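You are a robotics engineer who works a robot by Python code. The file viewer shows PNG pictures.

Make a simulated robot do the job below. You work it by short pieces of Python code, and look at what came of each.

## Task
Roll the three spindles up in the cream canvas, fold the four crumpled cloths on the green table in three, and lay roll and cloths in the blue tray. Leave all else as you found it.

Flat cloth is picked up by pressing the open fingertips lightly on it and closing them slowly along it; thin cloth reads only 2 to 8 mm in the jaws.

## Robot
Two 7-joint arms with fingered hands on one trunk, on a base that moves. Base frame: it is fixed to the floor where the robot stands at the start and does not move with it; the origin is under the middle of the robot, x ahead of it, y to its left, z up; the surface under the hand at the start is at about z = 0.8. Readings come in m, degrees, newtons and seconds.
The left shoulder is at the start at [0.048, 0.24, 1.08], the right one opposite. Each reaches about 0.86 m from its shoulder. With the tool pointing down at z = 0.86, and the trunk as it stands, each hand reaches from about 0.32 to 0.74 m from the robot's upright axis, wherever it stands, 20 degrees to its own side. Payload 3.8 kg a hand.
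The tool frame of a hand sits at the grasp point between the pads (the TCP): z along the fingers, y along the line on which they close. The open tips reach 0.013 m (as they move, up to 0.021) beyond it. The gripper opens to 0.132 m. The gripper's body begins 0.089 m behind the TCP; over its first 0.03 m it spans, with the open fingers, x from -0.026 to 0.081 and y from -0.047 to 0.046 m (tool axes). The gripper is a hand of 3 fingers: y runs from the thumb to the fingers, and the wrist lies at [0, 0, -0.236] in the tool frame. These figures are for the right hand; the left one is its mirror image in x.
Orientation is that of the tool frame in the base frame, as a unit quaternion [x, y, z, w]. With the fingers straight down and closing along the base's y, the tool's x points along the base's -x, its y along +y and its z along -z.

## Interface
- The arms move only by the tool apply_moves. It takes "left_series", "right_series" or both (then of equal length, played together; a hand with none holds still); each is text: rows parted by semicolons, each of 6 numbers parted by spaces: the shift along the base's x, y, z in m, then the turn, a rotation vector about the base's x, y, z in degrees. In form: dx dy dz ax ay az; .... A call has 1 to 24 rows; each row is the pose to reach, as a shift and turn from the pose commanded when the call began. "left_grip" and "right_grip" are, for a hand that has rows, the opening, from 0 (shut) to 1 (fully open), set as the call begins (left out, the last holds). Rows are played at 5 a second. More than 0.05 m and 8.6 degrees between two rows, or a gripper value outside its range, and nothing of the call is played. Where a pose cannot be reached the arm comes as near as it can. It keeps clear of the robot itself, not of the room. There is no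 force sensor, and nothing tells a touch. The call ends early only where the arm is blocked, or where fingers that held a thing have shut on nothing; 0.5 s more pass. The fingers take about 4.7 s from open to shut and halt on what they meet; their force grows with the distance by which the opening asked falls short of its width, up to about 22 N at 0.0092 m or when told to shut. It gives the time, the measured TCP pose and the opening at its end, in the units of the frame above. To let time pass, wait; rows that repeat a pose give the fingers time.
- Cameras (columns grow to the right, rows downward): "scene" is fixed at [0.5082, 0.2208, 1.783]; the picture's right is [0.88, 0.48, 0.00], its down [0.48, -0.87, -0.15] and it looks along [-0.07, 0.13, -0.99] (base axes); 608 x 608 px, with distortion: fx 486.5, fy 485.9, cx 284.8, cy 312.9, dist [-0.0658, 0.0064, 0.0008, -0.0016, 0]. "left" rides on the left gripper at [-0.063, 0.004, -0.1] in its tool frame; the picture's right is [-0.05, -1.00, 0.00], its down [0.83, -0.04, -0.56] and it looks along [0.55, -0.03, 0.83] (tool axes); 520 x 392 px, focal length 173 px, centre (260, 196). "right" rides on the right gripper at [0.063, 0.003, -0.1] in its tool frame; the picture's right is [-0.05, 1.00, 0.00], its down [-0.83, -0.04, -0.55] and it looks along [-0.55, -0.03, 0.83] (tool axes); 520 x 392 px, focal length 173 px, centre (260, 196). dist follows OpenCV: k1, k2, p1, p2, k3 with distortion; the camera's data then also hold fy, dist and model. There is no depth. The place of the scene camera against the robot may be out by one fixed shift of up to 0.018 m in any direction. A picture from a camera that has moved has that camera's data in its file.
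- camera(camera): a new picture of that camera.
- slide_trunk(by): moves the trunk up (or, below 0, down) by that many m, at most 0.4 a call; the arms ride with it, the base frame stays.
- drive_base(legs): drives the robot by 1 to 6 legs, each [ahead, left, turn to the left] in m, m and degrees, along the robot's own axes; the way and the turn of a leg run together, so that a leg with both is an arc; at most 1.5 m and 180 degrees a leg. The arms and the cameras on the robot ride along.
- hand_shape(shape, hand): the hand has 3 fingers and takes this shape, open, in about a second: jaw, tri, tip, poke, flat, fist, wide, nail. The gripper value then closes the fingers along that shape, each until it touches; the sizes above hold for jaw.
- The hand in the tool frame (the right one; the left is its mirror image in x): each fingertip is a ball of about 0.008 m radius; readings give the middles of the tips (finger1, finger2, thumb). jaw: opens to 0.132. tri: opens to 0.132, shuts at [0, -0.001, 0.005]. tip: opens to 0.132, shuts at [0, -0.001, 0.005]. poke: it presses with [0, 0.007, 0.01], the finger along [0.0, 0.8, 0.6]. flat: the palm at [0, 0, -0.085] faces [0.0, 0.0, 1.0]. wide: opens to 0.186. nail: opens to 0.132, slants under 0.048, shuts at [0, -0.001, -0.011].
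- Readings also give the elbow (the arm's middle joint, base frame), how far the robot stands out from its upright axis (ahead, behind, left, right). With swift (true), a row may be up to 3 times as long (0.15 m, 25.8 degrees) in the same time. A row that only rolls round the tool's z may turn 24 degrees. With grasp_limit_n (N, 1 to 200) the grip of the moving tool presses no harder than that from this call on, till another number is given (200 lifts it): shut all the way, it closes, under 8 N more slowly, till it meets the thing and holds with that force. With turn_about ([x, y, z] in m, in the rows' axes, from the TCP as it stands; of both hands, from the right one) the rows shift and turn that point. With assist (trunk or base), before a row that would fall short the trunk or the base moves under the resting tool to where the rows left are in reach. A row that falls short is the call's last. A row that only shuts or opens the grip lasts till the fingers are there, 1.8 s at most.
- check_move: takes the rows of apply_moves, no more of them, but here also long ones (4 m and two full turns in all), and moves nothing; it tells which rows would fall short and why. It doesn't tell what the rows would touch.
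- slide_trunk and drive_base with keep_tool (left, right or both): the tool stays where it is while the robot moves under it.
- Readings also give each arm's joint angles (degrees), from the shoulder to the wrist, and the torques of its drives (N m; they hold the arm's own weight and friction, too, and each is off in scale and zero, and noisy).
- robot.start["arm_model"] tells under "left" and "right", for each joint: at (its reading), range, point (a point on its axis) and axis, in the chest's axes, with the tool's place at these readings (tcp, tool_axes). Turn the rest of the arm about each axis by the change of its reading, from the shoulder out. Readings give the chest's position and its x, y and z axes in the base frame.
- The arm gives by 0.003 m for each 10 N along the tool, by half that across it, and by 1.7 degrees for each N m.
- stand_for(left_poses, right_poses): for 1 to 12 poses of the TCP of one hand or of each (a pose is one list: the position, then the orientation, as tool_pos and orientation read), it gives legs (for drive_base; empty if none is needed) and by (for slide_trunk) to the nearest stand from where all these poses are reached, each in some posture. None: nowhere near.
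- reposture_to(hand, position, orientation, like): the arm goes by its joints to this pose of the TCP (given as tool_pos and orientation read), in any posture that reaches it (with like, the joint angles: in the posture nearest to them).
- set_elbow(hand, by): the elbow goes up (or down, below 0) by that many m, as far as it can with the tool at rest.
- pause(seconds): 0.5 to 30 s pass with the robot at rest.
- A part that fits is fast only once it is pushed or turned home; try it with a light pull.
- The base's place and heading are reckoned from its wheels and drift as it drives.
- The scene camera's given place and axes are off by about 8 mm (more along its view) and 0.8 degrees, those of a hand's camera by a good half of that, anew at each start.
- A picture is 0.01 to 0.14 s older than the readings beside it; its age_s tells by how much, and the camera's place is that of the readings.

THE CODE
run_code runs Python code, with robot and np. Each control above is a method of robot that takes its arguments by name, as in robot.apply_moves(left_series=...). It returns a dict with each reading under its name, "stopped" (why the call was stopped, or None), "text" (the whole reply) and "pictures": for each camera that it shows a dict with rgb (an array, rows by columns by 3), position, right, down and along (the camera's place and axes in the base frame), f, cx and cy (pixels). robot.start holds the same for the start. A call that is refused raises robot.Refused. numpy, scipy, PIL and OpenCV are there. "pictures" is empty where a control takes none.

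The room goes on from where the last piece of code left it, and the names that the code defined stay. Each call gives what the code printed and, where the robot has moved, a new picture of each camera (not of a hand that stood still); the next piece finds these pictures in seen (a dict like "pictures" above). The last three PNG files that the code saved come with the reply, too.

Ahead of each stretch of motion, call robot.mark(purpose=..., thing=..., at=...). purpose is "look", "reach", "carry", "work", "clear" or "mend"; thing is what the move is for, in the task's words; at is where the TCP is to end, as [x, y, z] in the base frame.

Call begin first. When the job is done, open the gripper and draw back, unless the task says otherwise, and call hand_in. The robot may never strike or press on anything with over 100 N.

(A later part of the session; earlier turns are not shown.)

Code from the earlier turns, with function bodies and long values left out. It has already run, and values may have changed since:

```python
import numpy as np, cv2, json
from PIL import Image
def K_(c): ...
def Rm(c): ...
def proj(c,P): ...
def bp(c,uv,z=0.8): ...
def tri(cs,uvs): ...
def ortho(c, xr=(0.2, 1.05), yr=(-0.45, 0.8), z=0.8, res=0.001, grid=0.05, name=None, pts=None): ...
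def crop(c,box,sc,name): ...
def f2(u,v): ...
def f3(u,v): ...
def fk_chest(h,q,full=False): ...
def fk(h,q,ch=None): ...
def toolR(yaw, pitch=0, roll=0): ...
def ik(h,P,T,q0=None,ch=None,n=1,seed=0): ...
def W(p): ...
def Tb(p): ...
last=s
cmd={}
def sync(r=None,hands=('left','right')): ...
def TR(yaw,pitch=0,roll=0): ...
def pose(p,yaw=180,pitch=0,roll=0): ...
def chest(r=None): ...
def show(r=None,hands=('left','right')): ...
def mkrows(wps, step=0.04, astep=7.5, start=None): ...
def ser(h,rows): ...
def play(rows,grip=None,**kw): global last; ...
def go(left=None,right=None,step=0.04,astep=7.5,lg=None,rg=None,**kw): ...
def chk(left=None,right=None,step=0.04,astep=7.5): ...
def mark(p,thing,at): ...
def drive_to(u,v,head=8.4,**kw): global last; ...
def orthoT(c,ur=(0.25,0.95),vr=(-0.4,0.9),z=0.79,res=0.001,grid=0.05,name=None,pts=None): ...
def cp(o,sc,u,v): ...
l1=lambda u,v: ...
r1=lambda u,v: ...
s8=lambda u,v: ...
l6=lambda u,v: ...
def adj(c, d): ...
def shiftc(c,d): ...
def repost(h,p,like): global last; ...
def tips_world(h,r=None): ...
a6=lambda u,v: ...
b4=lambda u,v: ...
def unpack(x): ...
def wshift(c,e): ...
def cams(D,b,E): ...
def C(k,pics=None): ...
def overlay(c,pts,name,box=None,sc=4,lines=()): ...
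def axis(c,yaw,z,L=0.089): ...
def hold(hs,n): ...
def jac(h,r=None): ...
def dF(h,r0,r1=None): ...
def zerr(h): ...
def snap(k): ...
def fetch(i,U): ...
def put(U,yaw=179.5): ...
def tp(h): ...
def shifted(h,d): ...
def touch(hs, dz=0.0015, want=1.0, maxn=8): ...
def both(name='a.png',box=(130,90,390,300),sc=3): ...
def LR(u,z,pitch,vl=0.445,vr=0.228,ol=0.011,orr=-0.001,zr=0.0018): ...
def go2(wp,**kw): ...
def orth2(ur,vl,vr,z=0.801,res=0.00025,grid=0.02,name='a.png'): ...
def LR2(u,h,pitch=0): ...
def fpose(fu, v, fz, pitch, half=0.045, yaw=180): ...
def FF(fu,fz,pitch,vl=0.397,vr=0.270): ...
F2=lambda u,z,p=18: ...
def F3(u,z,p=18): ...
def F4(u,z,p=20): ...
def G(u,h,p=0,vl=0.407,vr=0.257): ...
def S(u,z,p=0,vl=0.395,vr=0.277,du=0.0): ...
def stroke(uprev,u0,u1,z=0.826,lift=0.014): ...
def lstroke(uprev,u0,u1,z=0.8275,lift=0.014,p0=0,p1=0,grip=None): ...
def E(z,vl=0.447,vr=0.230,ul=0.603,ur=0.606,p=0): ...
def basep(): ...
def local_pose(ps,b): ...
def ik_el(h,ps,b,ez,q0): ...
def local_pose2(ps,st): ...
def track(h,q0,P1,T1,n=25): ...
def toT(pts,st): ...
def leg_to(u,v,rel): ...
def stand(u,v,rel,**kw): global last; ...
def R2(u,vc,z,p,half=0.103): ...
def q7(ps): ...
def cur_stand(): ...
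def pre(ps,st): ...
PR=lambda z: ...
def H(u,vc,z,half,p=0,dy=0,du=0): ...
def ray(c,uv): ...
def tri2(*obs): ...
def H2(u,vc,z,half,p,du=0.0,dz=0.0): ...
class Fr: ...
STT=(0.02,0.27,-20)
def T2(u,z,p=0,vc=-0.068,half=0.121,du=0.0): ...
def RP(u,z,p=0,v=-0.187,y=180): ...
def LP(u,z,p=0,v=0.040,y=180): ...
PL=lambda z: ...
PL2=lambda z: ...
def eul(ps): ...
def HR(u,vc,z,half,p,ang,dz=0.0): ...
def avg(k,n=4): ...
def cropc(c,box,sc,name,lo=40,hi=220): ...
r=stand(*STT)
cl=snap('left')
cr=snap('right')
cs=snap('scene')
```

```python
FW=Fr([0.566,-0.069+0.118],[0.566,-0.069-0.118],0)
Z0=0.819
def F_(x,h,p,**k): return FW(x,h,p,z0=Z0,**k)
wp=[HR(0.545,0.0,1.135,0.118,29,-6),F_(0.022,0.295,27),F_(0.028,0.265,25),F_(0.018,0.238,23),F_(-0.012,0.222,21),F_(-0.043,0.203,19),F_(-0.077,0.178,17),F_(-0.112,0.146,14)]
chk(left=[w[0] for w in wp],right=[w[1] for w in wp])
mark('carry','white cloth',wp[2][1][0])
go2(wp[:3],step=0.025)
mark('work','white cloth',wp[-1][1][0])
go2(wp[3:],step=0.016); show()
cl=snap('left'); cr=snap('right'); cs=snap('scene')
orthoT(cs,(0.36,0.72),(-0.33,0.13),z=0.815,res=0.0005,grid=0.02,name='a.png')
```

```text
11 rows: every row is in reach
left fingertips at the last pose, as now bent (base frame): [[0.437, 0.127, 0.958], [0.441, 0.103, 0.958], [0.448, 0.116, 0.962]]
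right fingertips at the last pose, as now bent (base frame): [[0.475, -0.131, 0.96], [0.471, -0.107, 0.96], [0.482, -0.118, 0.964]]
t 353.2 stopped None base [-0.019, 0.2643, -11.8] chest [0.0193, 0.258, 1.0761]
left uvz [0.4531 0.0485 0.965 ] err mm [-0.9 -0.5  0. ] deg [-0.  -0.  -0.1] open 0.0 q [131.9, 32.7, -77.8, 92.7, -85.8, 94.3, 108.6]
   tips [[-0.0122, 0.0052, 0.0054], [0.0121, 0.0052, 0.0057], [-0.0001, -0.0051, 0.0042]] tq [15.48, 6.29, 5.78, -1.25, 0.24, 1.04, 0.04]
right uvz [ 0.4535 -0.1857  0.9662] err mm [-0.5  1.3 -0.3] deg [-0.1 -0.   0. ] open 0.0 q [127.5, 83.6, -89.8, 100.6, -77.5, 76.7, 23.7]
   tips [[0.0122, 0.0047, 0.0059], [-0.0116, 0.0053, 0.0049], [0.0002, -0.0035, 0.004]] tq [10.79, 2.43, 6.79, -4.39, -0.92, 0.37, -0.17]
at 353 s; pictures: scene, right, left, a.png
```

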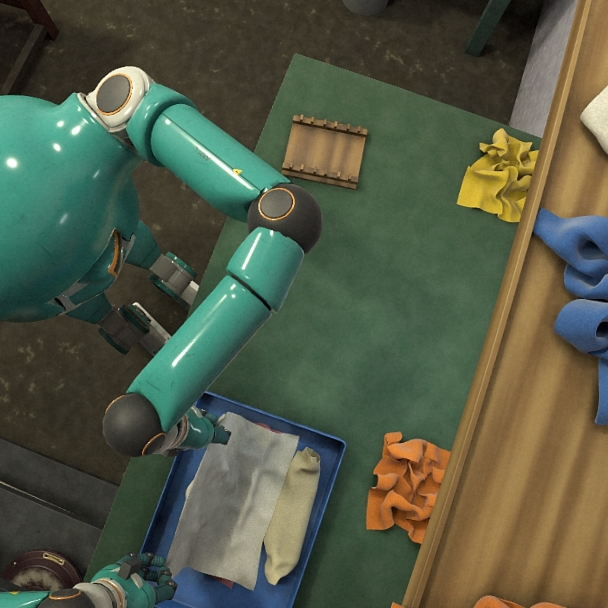

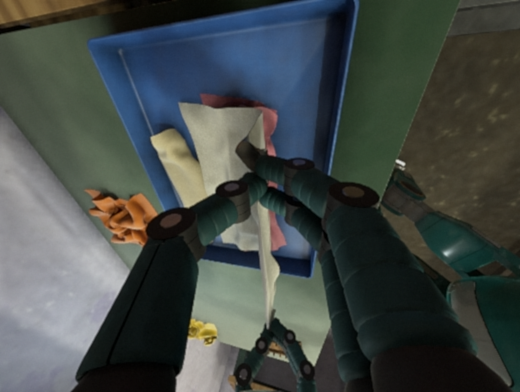

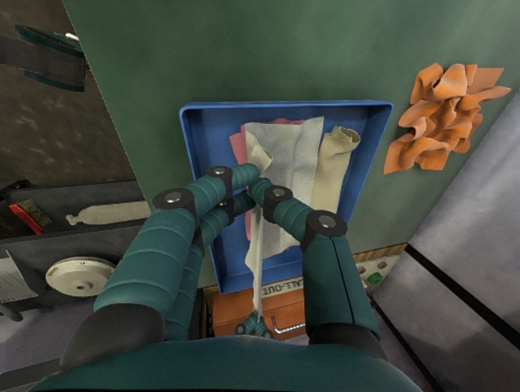

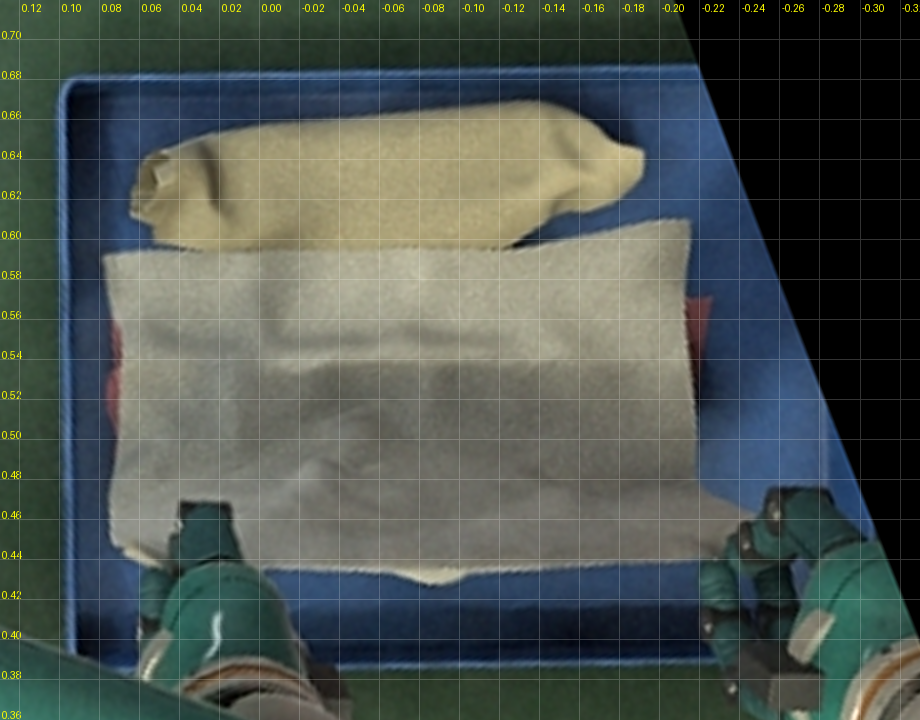

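```python
cropc(cl,(225,105,345,215),8,'a.png',30,200); cropc(cr,(165,85,295,215),8,'b.png',30,200); cropc(cs,(155,400,315,600),5,'c.png',30,220)
```

```text
at 353 s; pictures: a.png, b.png, c.png
```

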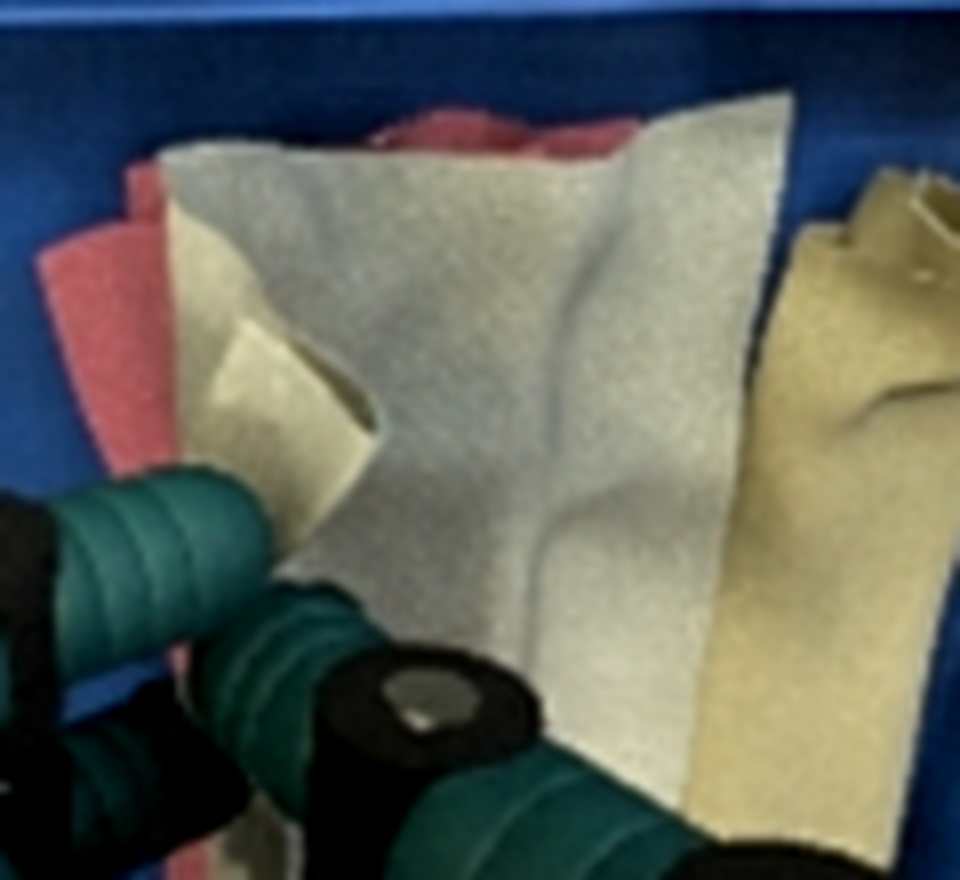

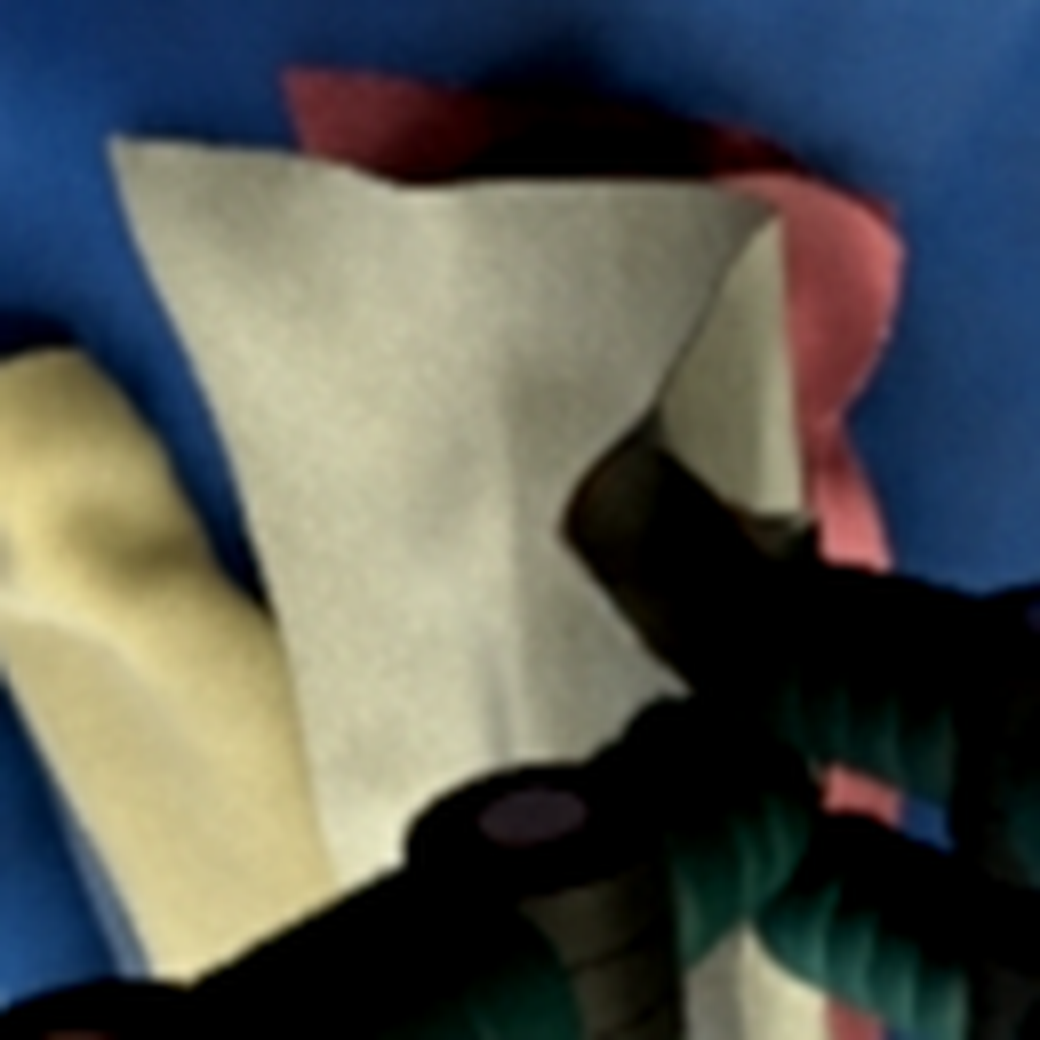

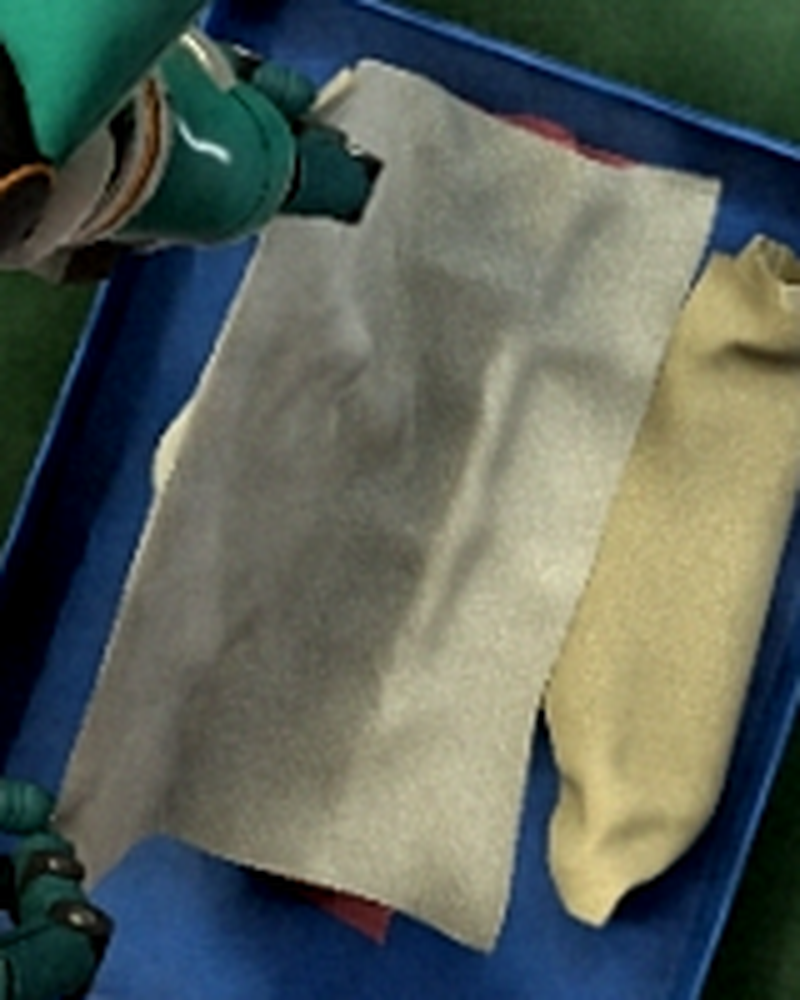

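```python
Lp=lambda x,y:(225+x/8,105+y/8); Rp=lambda x,y:(165+x/8,85+y/8); Sp=lambda x,y:(155+x/5,400+y/5)
print('FL',tri2((cl,Lp(793,92)),(cs,Sp(720,182))))
print('FR',tri2((cr,Rp(110,135)),(cs,Sp(492,952))))
print('pinkFR',tri2((cr,Rp(283,70)),(cs,Sp(385,942))))
def edge3d(ca,pa,cb,pb,n=40):
    # pa: polyline in cam a ; pb polyline in cam b ; for points on a, find best on b
    def dens(p,n):
        p=np.array(p,float); s=np.r_[0,np.cumsum(np.linalg.norm(np.diff(p,axis=0),axis=1))]; t=np.linspace(0,s[-1],n)
        return np.c_[np.interp(t,s,p[:,0]),np.interp(t,s,p[:,1])]
    B=dens(pb,200); out=[]
    for a in pa:
        best=min((tri2((ca,tuple(a)),(cb,tuple(b))) for b in B),key=lambda r:r[1]); out.append(best)
    return out
for r_ in edge3d(cr,[Rp(*p) for p in [(110,135),(300,157),(410,185),(560,180),(720,182),(778,212),(735,265),(690,340),(655,405)]],cs,[Sp(*p) for p in [(492,952),(390,908),(300,880),(220,855),(160,832),(125,855),(88,890)]]): print('R',r_)
for r_ in edge3d(cl,[Lp(*p) for p in [(793,92),(650,125),(600,162),(450,155),(280,145),(200,143),(160,155),(175,200),(225,240),(270,300),(380,415)]],cs,[Sp(*p) for p in [(720,182),(630,165),(560,143),(490,112),(420,80),(375,60),(355,65),(330,85),(315,110)]]): print('L',r_)
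```

```text
FL (array([0.5929, 0.0749, 0.8138]), np.float64(0.0028))
FR (array([ 0.6133, -0.219 ,  0.8073]), np.float64(0.0015))
pinkFR (array([ 0.5743, -0.2283,  0.8094]), np.float64(0.0009))
R (array([ 0.6133, -0.219 ,  0.8073]), np.float64(0.0015))
R (array([ 0.5757, -0.2157,  0.8089]), np.float64(0.0001))
R (array([ 0.5489, -0.2123,  0.8212]), np.float64(0.0001))
R (array([ 0.5203, -0.2128,  0.8253]), np.float64(0.0))
R (array([ 0.4926, -0.2124,  0.8295]), np.float64(0.0001))
R (array([ 0.4793, -0.2108,  0.8475]), np.float64(0.0))
R (array([ 0.4854, -0.2044,  0.8498]), np.float64(0.0001))
R (array([ 0.4879, -0.1979,  0.866 ]), np.float64(0.0002))
R (array([ 0.4888, -0.1927,  0.8795]), np.float64(0.0001))
L (array([0.5735, 0.0771, 0.8437]), np.float64(0.0))
L (array([0.5412, 0.0747, 0.8579]), np.float64(0.0))
L (array([0.5092, 0.08  , 0.9077]), np.float64(0.0))
L (array([0.4899, 0.0814, 0.9097]), np.float64(0.0))
L (array([0.4705, 0.0825, 0.9092]), np.float64(0.0))
L (array([0.4618, 0.0827, 0.9085]), np.float64(0.0001))
L (array([0.4582, 0.0802, 0.9034]), np.float64(0.0001))
L (array([0.4569, 0.0794, 0.9204]), np.float64(0.0001))
L (array([0.4583, 0.0804, 0.939 ]), np.float64(0.0))
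L (array([0.4587, 0.08  , 0.9553]), np.float64(0.0001))
L (array([0.4599, 0.0802, 0.9816]), np.float64(0.0))
at 353 s; pictures: none, as the robot has not moved
```

```python
FW=Fr([0.597,-0.069+0.118],[0.608,-0.069-0.118],0)
def G(x,h,p,z0,dl=-0.003,dr=0.005): return FW(x,h+dl,p,hr=h+dr,z0=z0)
wp=[G(-0.112,0.152,13,0.826),G(-0.075,0.150,11,0.826),G(-0.035,0.116,8,0.821),G(-0.002,0.078,5,0.816),G(0.0,0.063,4,0.815)]
chk(left=[w[0] for w in wp],right=[w[1] for w in wp])
mark('work','white cloth',wp[-1][1][0])
go2(wp,step=0.016); show()
cl=snap('left'); cr=snap('right'); cs=snap('scene')
orth2((0.44,0.66),(-0.06,0.11),(-0.26,-0.09),z=0.82,res=0.0003,name='a.png')
```

```text
6 rows: every row is in reach
left fingertips at the last pose, as now bent (base frame): [[0.578, 0.147, 0.869], [0.581, 0.124, 0.868], [0.589, 0.137, 0.871]]
right fingertips at the last pose, as now bent (base frame): [[0.627, -0.108, 0.878], [0.622, -0.085, 0.879], [0.634, -0.095, 0.881]]
t 357.4 stopped None base [-0.019, 0.2643, -11.8] chest [0.0193, 0.2581, 1.0762]
left uvz [0.5981 0.0493 0.8745] err mm [ 1.1  0.3 -0.5] deg [-0.1 -0.2 -0.2] open 0.0 q [119.9, 29.1, -79.9, 58.9, -87.2, 87.7, 75.9]
   tips [[-0.0119, 0.0042, 0.0052], [0.0121, 0.0052, 0.0057], [-0.0001, -0.0051, 0.0042]] tq [17.43, 5.57, 4.91, -0.42, -0.14, 0.33, 0.03]
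right uvz [ 0.6082 -0.1857  0.8846] err mm [0.2 1.3 0.1] deg [-0.2  0.  -0.3] open 0.0 q [118.9, 41.9, -89.6, 35.8, -75.1, 84.5, -1.2]
   tips [[0.0122, 0.0047, 0.0059], [-0.0116, 0.0053, 0.0049], [0.0002, -0.0035, 0.004]] tq [17.05, 6.31, 3.63, -2.49, -0.47, -0.09, -0.09]
at 358 s; pictures: scene, right, left, a.png
```

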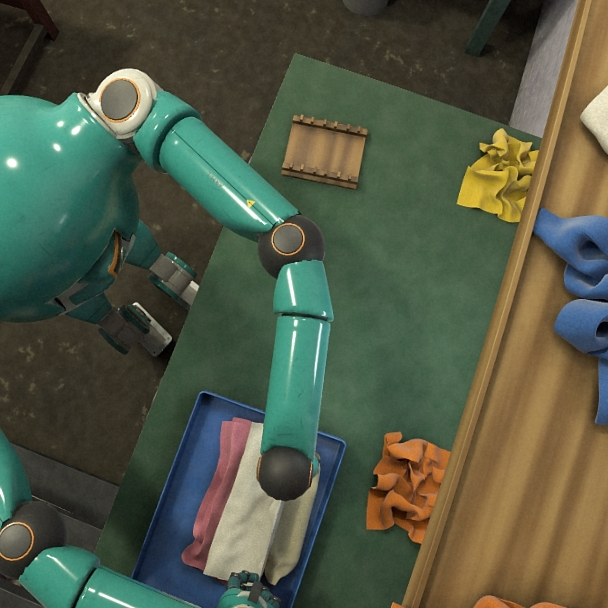

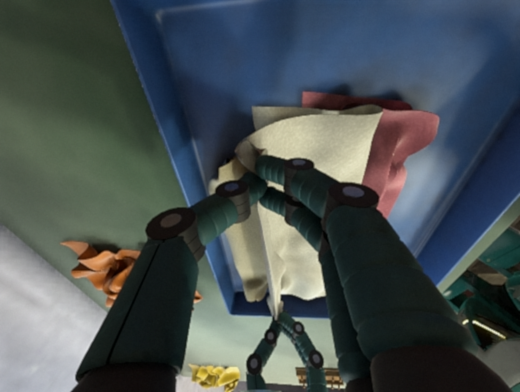

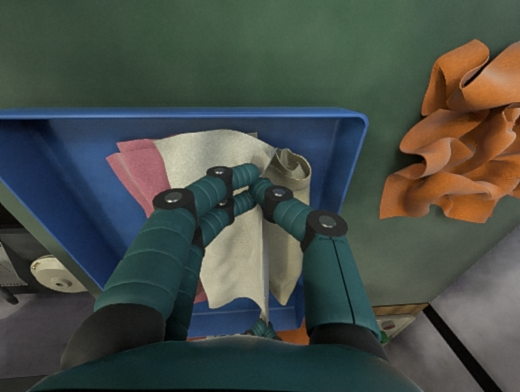

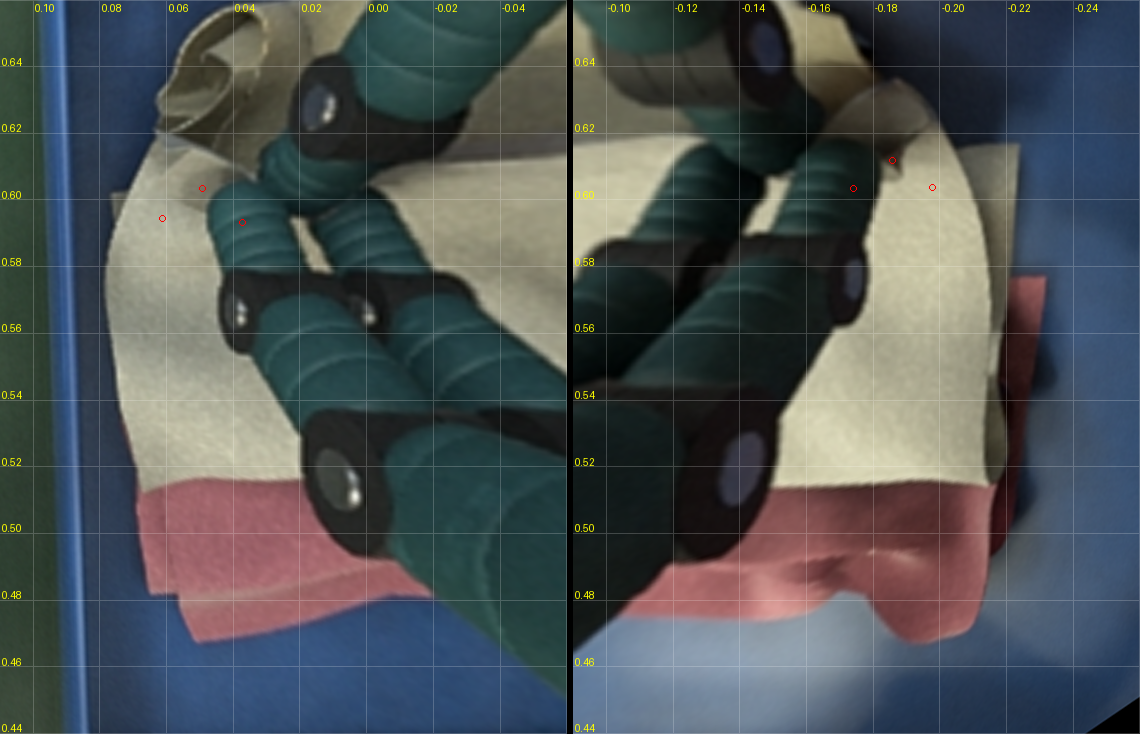

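```python
cropc(cl,(140,115,320,330),5,'a.png',20,210); cropc(cr,(200,85,400,330),5,'b.png',20,210)
orthoT(cs,(0.42,0.70),(-0.30,0.12),z=0.825,res=0.0005,grid=0.02,name='c.png')
```

```text
at 358 s; pictures: a.png, b.png, c.png
```

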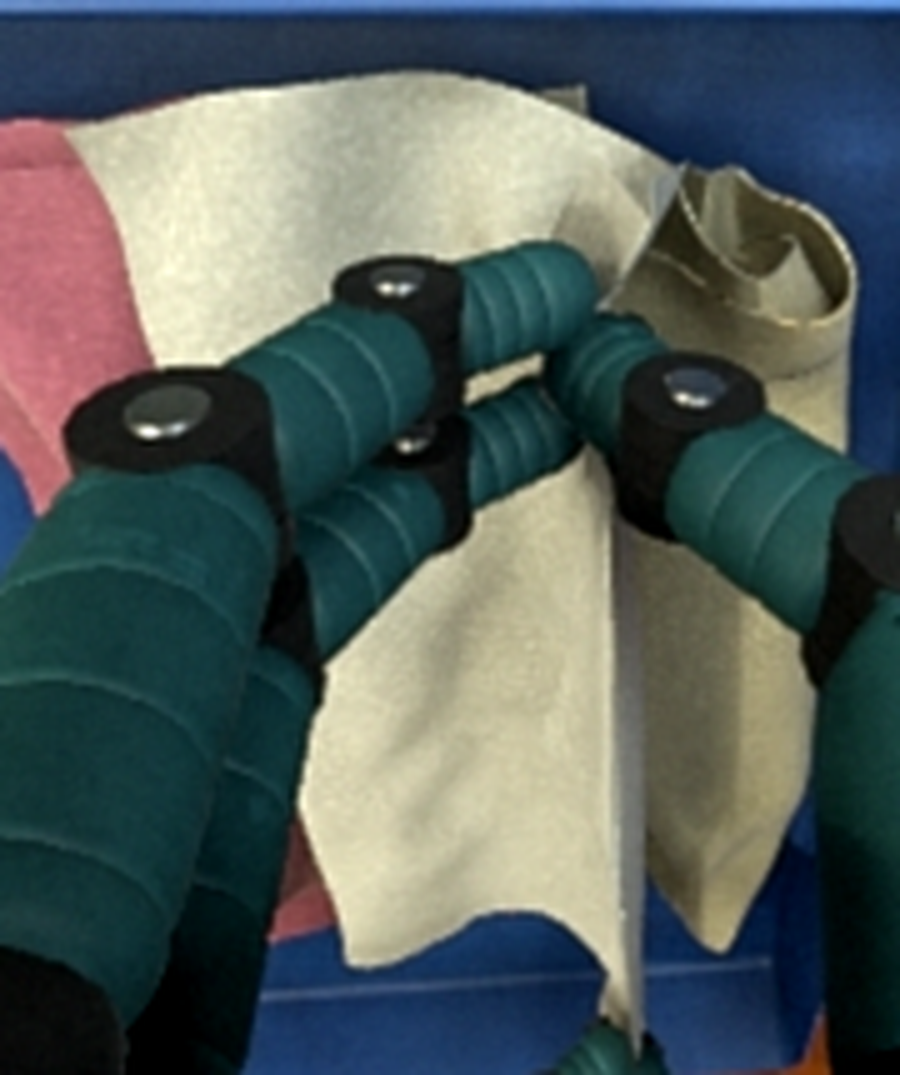

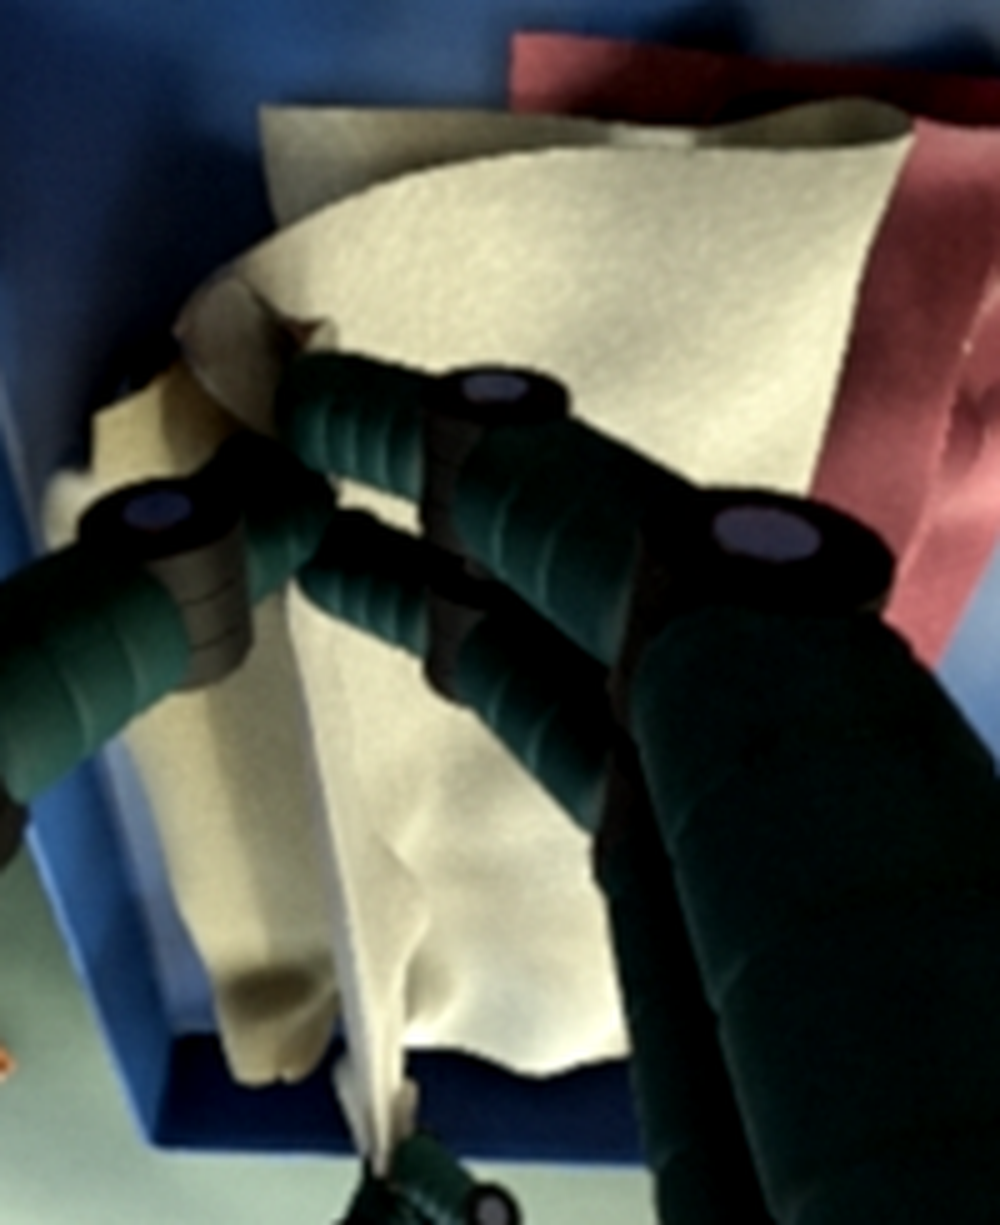

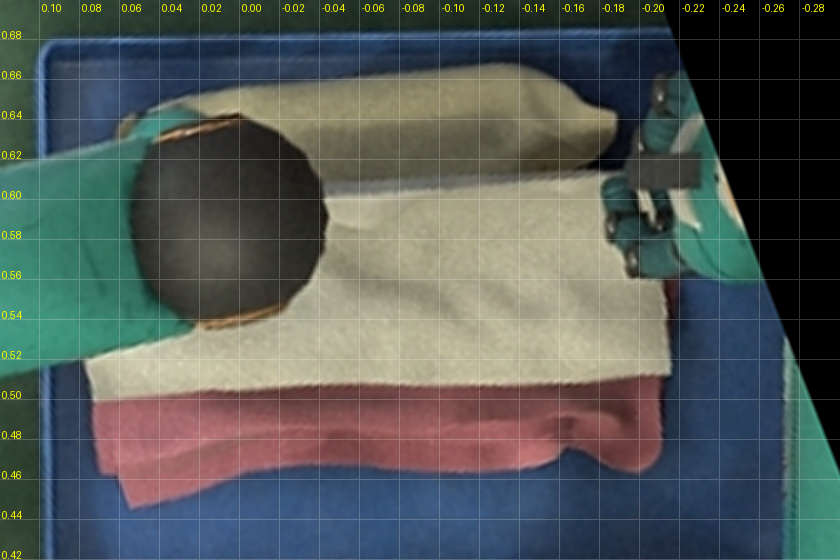

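```python
wp=[G(0.0,0.050,3,0.815,0,0.004),G(-0.018,0.043,2,0.817,0,0.004),G(-0.043,0.034,1,0.822,0,0.003),G(-0.054,0.024,0,0.825,0,0.002),G(-0.056,0.012,0,0.826,0,0.002)]
mark('work','white cloth',wp[-1][1][0])
go2(wp,step=0.012); show(); print(zerr('left'),zerr('right'))
cl=snap('left'); cr=snap('right'); cs=snap('scene')
orth2((0.44,0.66),(-0.06,0.11),(-0.26,-0.09),z=0.825,res=0.0003,name='a.png')
```

```text
t 359.4 stopped None base [-0.0189, 0.2643, -11.8] chest [0.0191, 0.2581, 1.0777]
left uvz [0.5418 0.0494 0.8379] err mm [ 0.8  0.4 -0.1] deg [-0.  -0.2 -0. ] open 0.0 q [115.9, 30.2, -79.9, 69.7, -86.4, 85.8, 84.8]
   tips [[-0.0119, 0.0042, 0.0052], [0.0119, 0.0041, 0.0063], [-0.0001, -0.0051, 0.0042]] tq [16.63, 4.94, 4.97, -0.37, 0.0, 0.59, 0.09]
right uvz [ 0.5521 -0.1856  0.8412] err mm [ 0.1  1.4 -0.3] deg [-0. -0.  0.] open 0.0 q [115.7, 52.8, -92.4, 58.3, -75.1, 80.6, 8.5]
   tips [[0.0122, 0.0047, 0.0059], [-0.0116, 0.0053, 0.0049], [0.0002, -0.0035, 0.004]] tq [15.29, 7.07, 4.73, -3.96, -0.72, 0.14, -0.1]
-0.09999999999998899 -0.29999999999996696
at 359 s; pictures: scene, right, left, a.png
```

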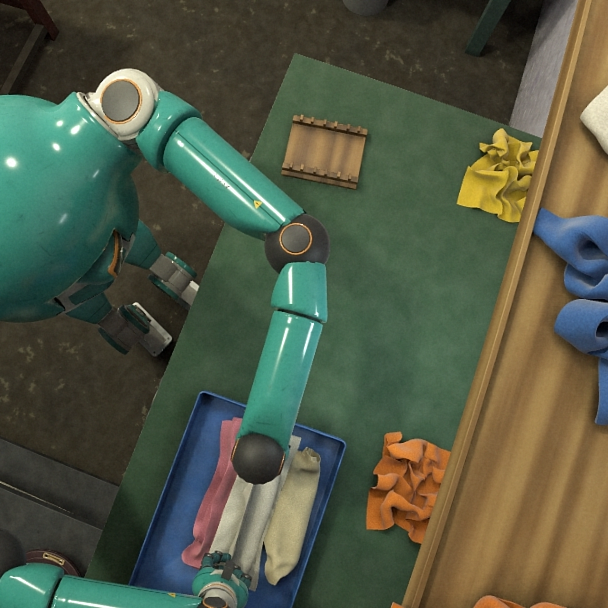

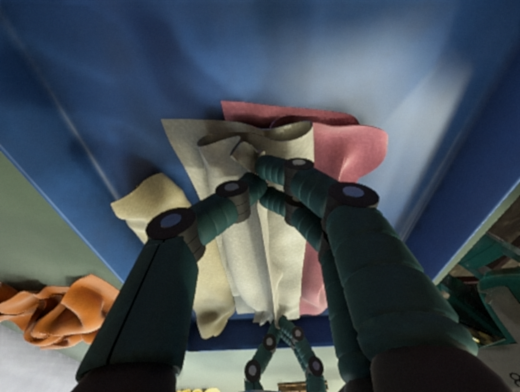

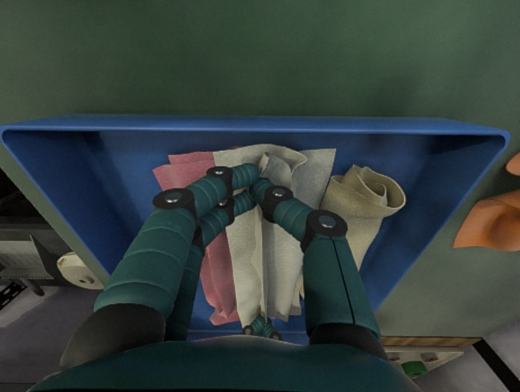

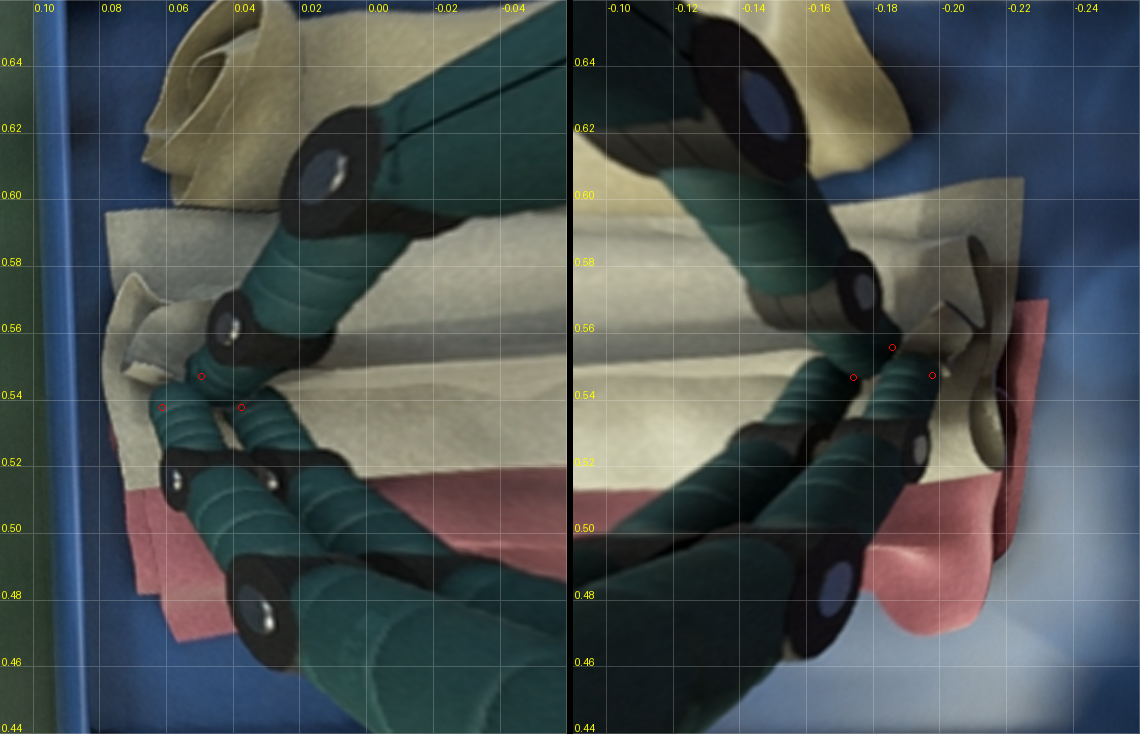

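```python
cropc(cl,(195,135,345,345),5,'a.png',20,200); cropc(cr,(150,95,340,345),5,'b.png',20,210)
orthoT(cs,(0.42,0.70),(-0.30,0.12),z=0.825,res=0.0005,grid=0.02,name='c.png')
```

```text
at 359 s; pictures: a.png, b.png, c.png
```

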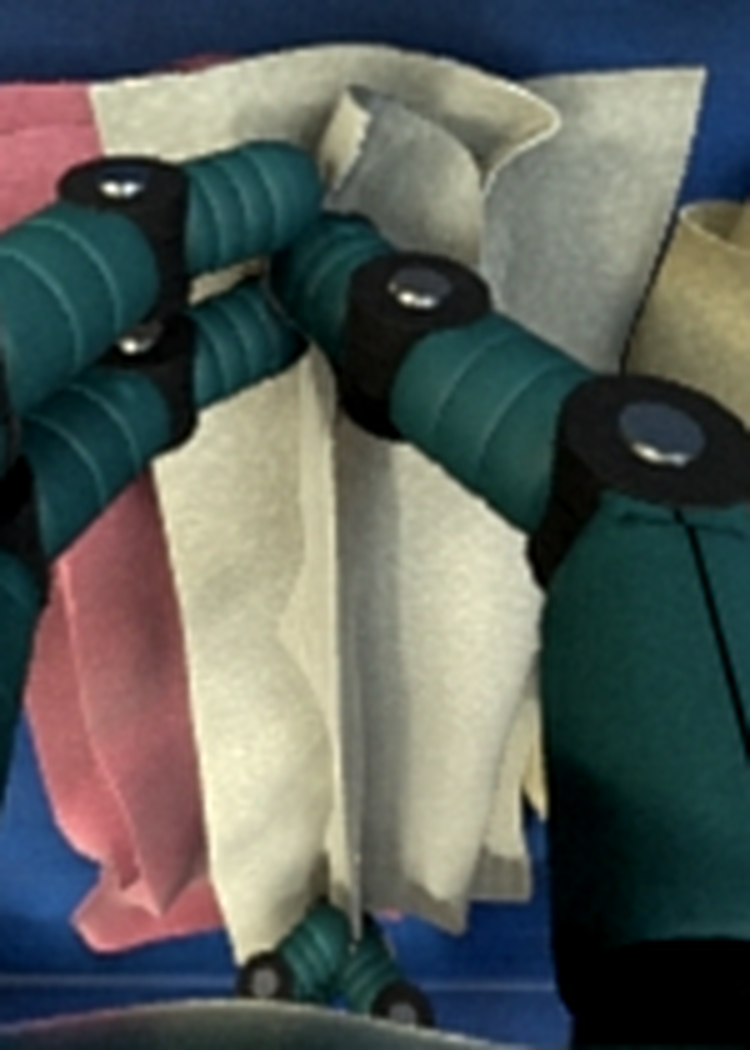

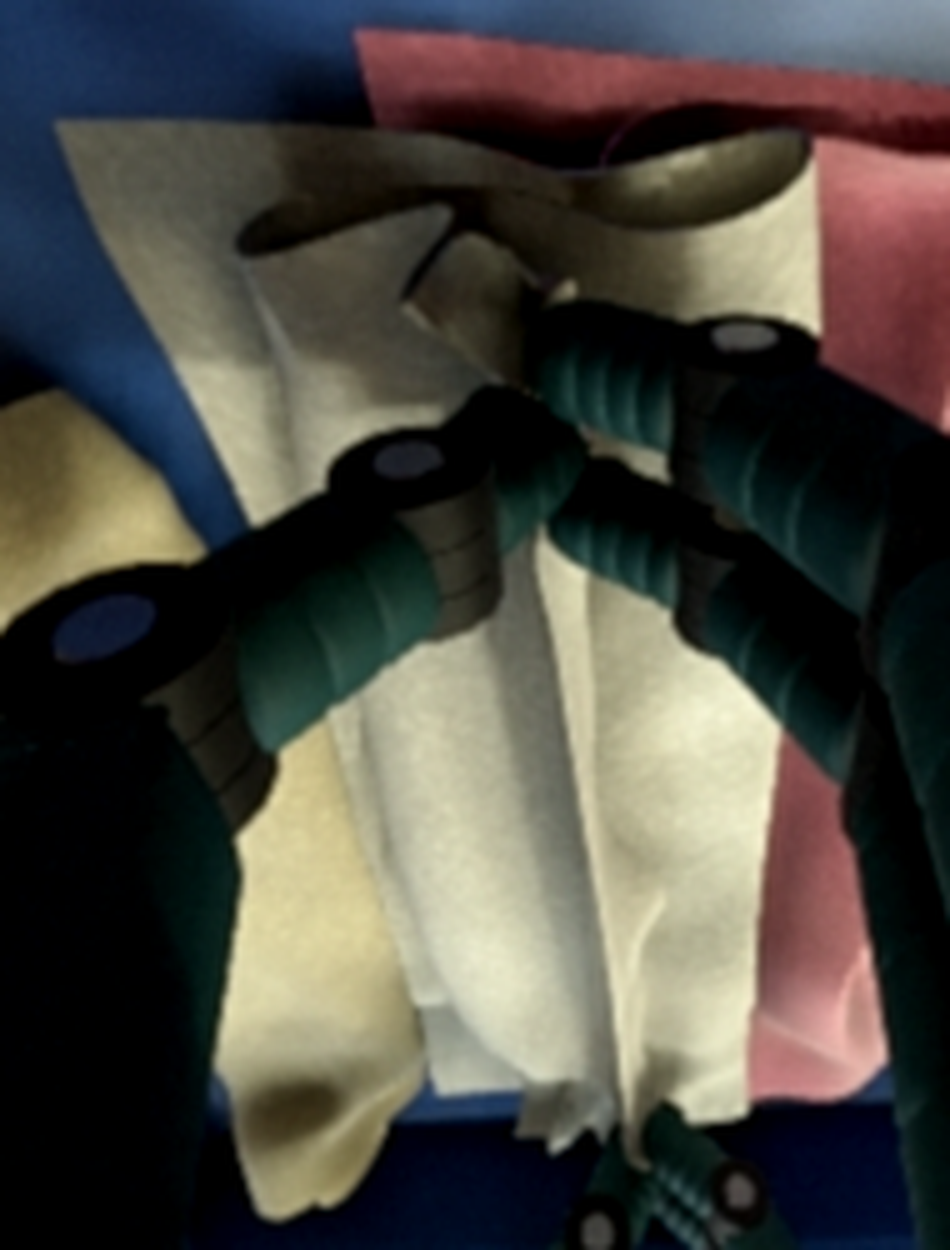

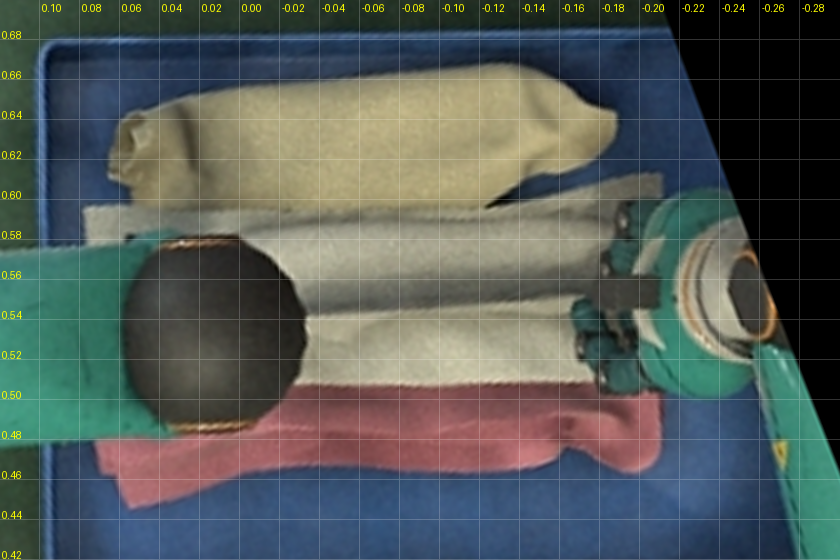

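```python
wp=[(pose([0.540,0.049,0.8305],180,0),pose([0.551,-0.187,0.8325],180,0))]
go2(wp,step=0.005); print(zerr('left'),zerr('right'))
```

```text
0.49999999999994493 0.19999999999997797
at 360 s; pictures: scene, right, left
```

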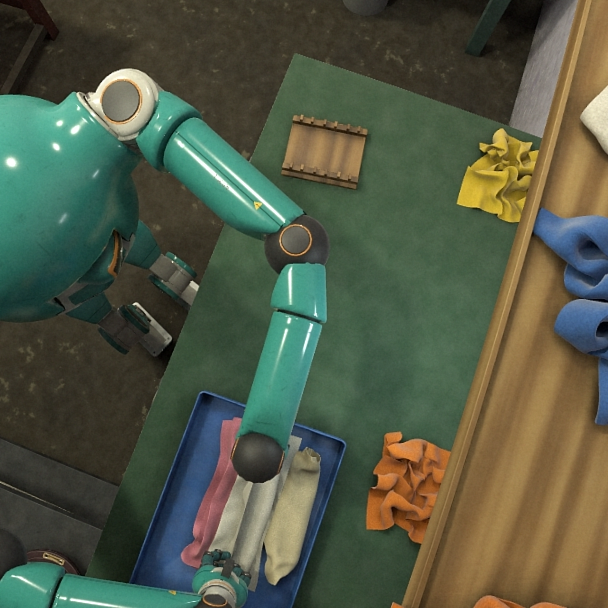

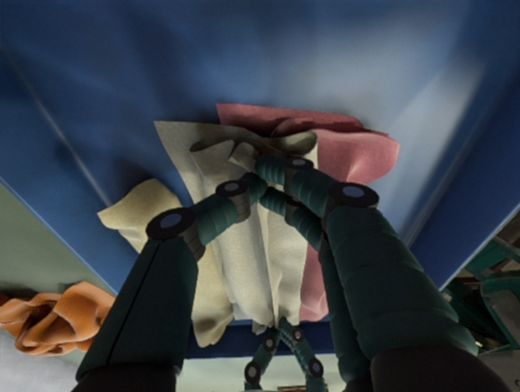

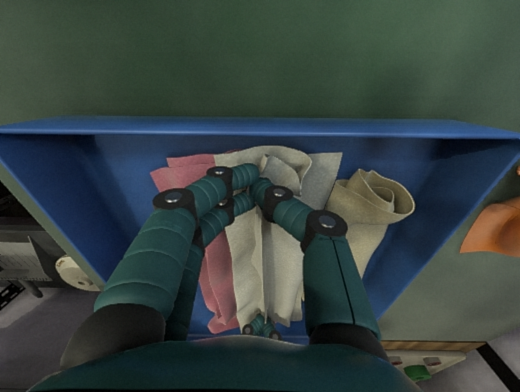

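```python
mark('clear','white cloth',cmd['right'][0])
pl,pr=pose([0.540,0.049,0.830],180,0),pose([0.551,-0.187,0.8315],180,0)
play({'left':[pl]*6,'right':[pr]*6},{'left':0.2,'right':0.22}); show()
cl=snap('left'); cr=snap('right'); cs=snap('scene')
cropc(cl,(175,135,365,345),5,'a.png',20,200); cropc(cr,(150,95,360,345),5,'b.png',20,210)
orthoT(cs,(0.42,0.70),(-0.30,0.12),z=0.825,res=0.0005,grid=0.02,name='c.png')
```

```text
t 361.8 stopped None base [-0.019, 0.2643, -11.8] chest [0.019, 0.2582, 1.0778]
left uvz [0.5409 0.0495 0.8298] err mm [ 0.9  0.5 -0.2] deg [ 0.  0. -0.] open 0.027 q [115.3, 29.9, -80.2, 69.8, -86.8, 85.1, 84.9]
   tips [[-0.0119, 0.0209, 0.0047], [0.0121, 0.0223, 0.0053], [-0.0006, -0.0223, 0.0042]] tq [17.87, 3.67, 6.01, -0.21, 0.02, -0.01, 0.07]
right uvz [ 0.5511 -0.187   0.8316] err mm [ 0.1 -0.   0.1] deg [-0.1  0.1 -0.1] open 0.0303 q [114.7, 52.7, -92.5, 58.3, -75.5, 79.7, 8.5]
   tips [[0.0119, 0.0229, 0.0049], [-0.0118, 0.0228, 0.0048], [0.0002, -0.024, 0.0039]] tq [16.05, 4.47, 5.61, -2.27, -0.16, 0.09, -0.02]
at 362 s; pictures: scene, right, left, a.png, b.png, c.png
```

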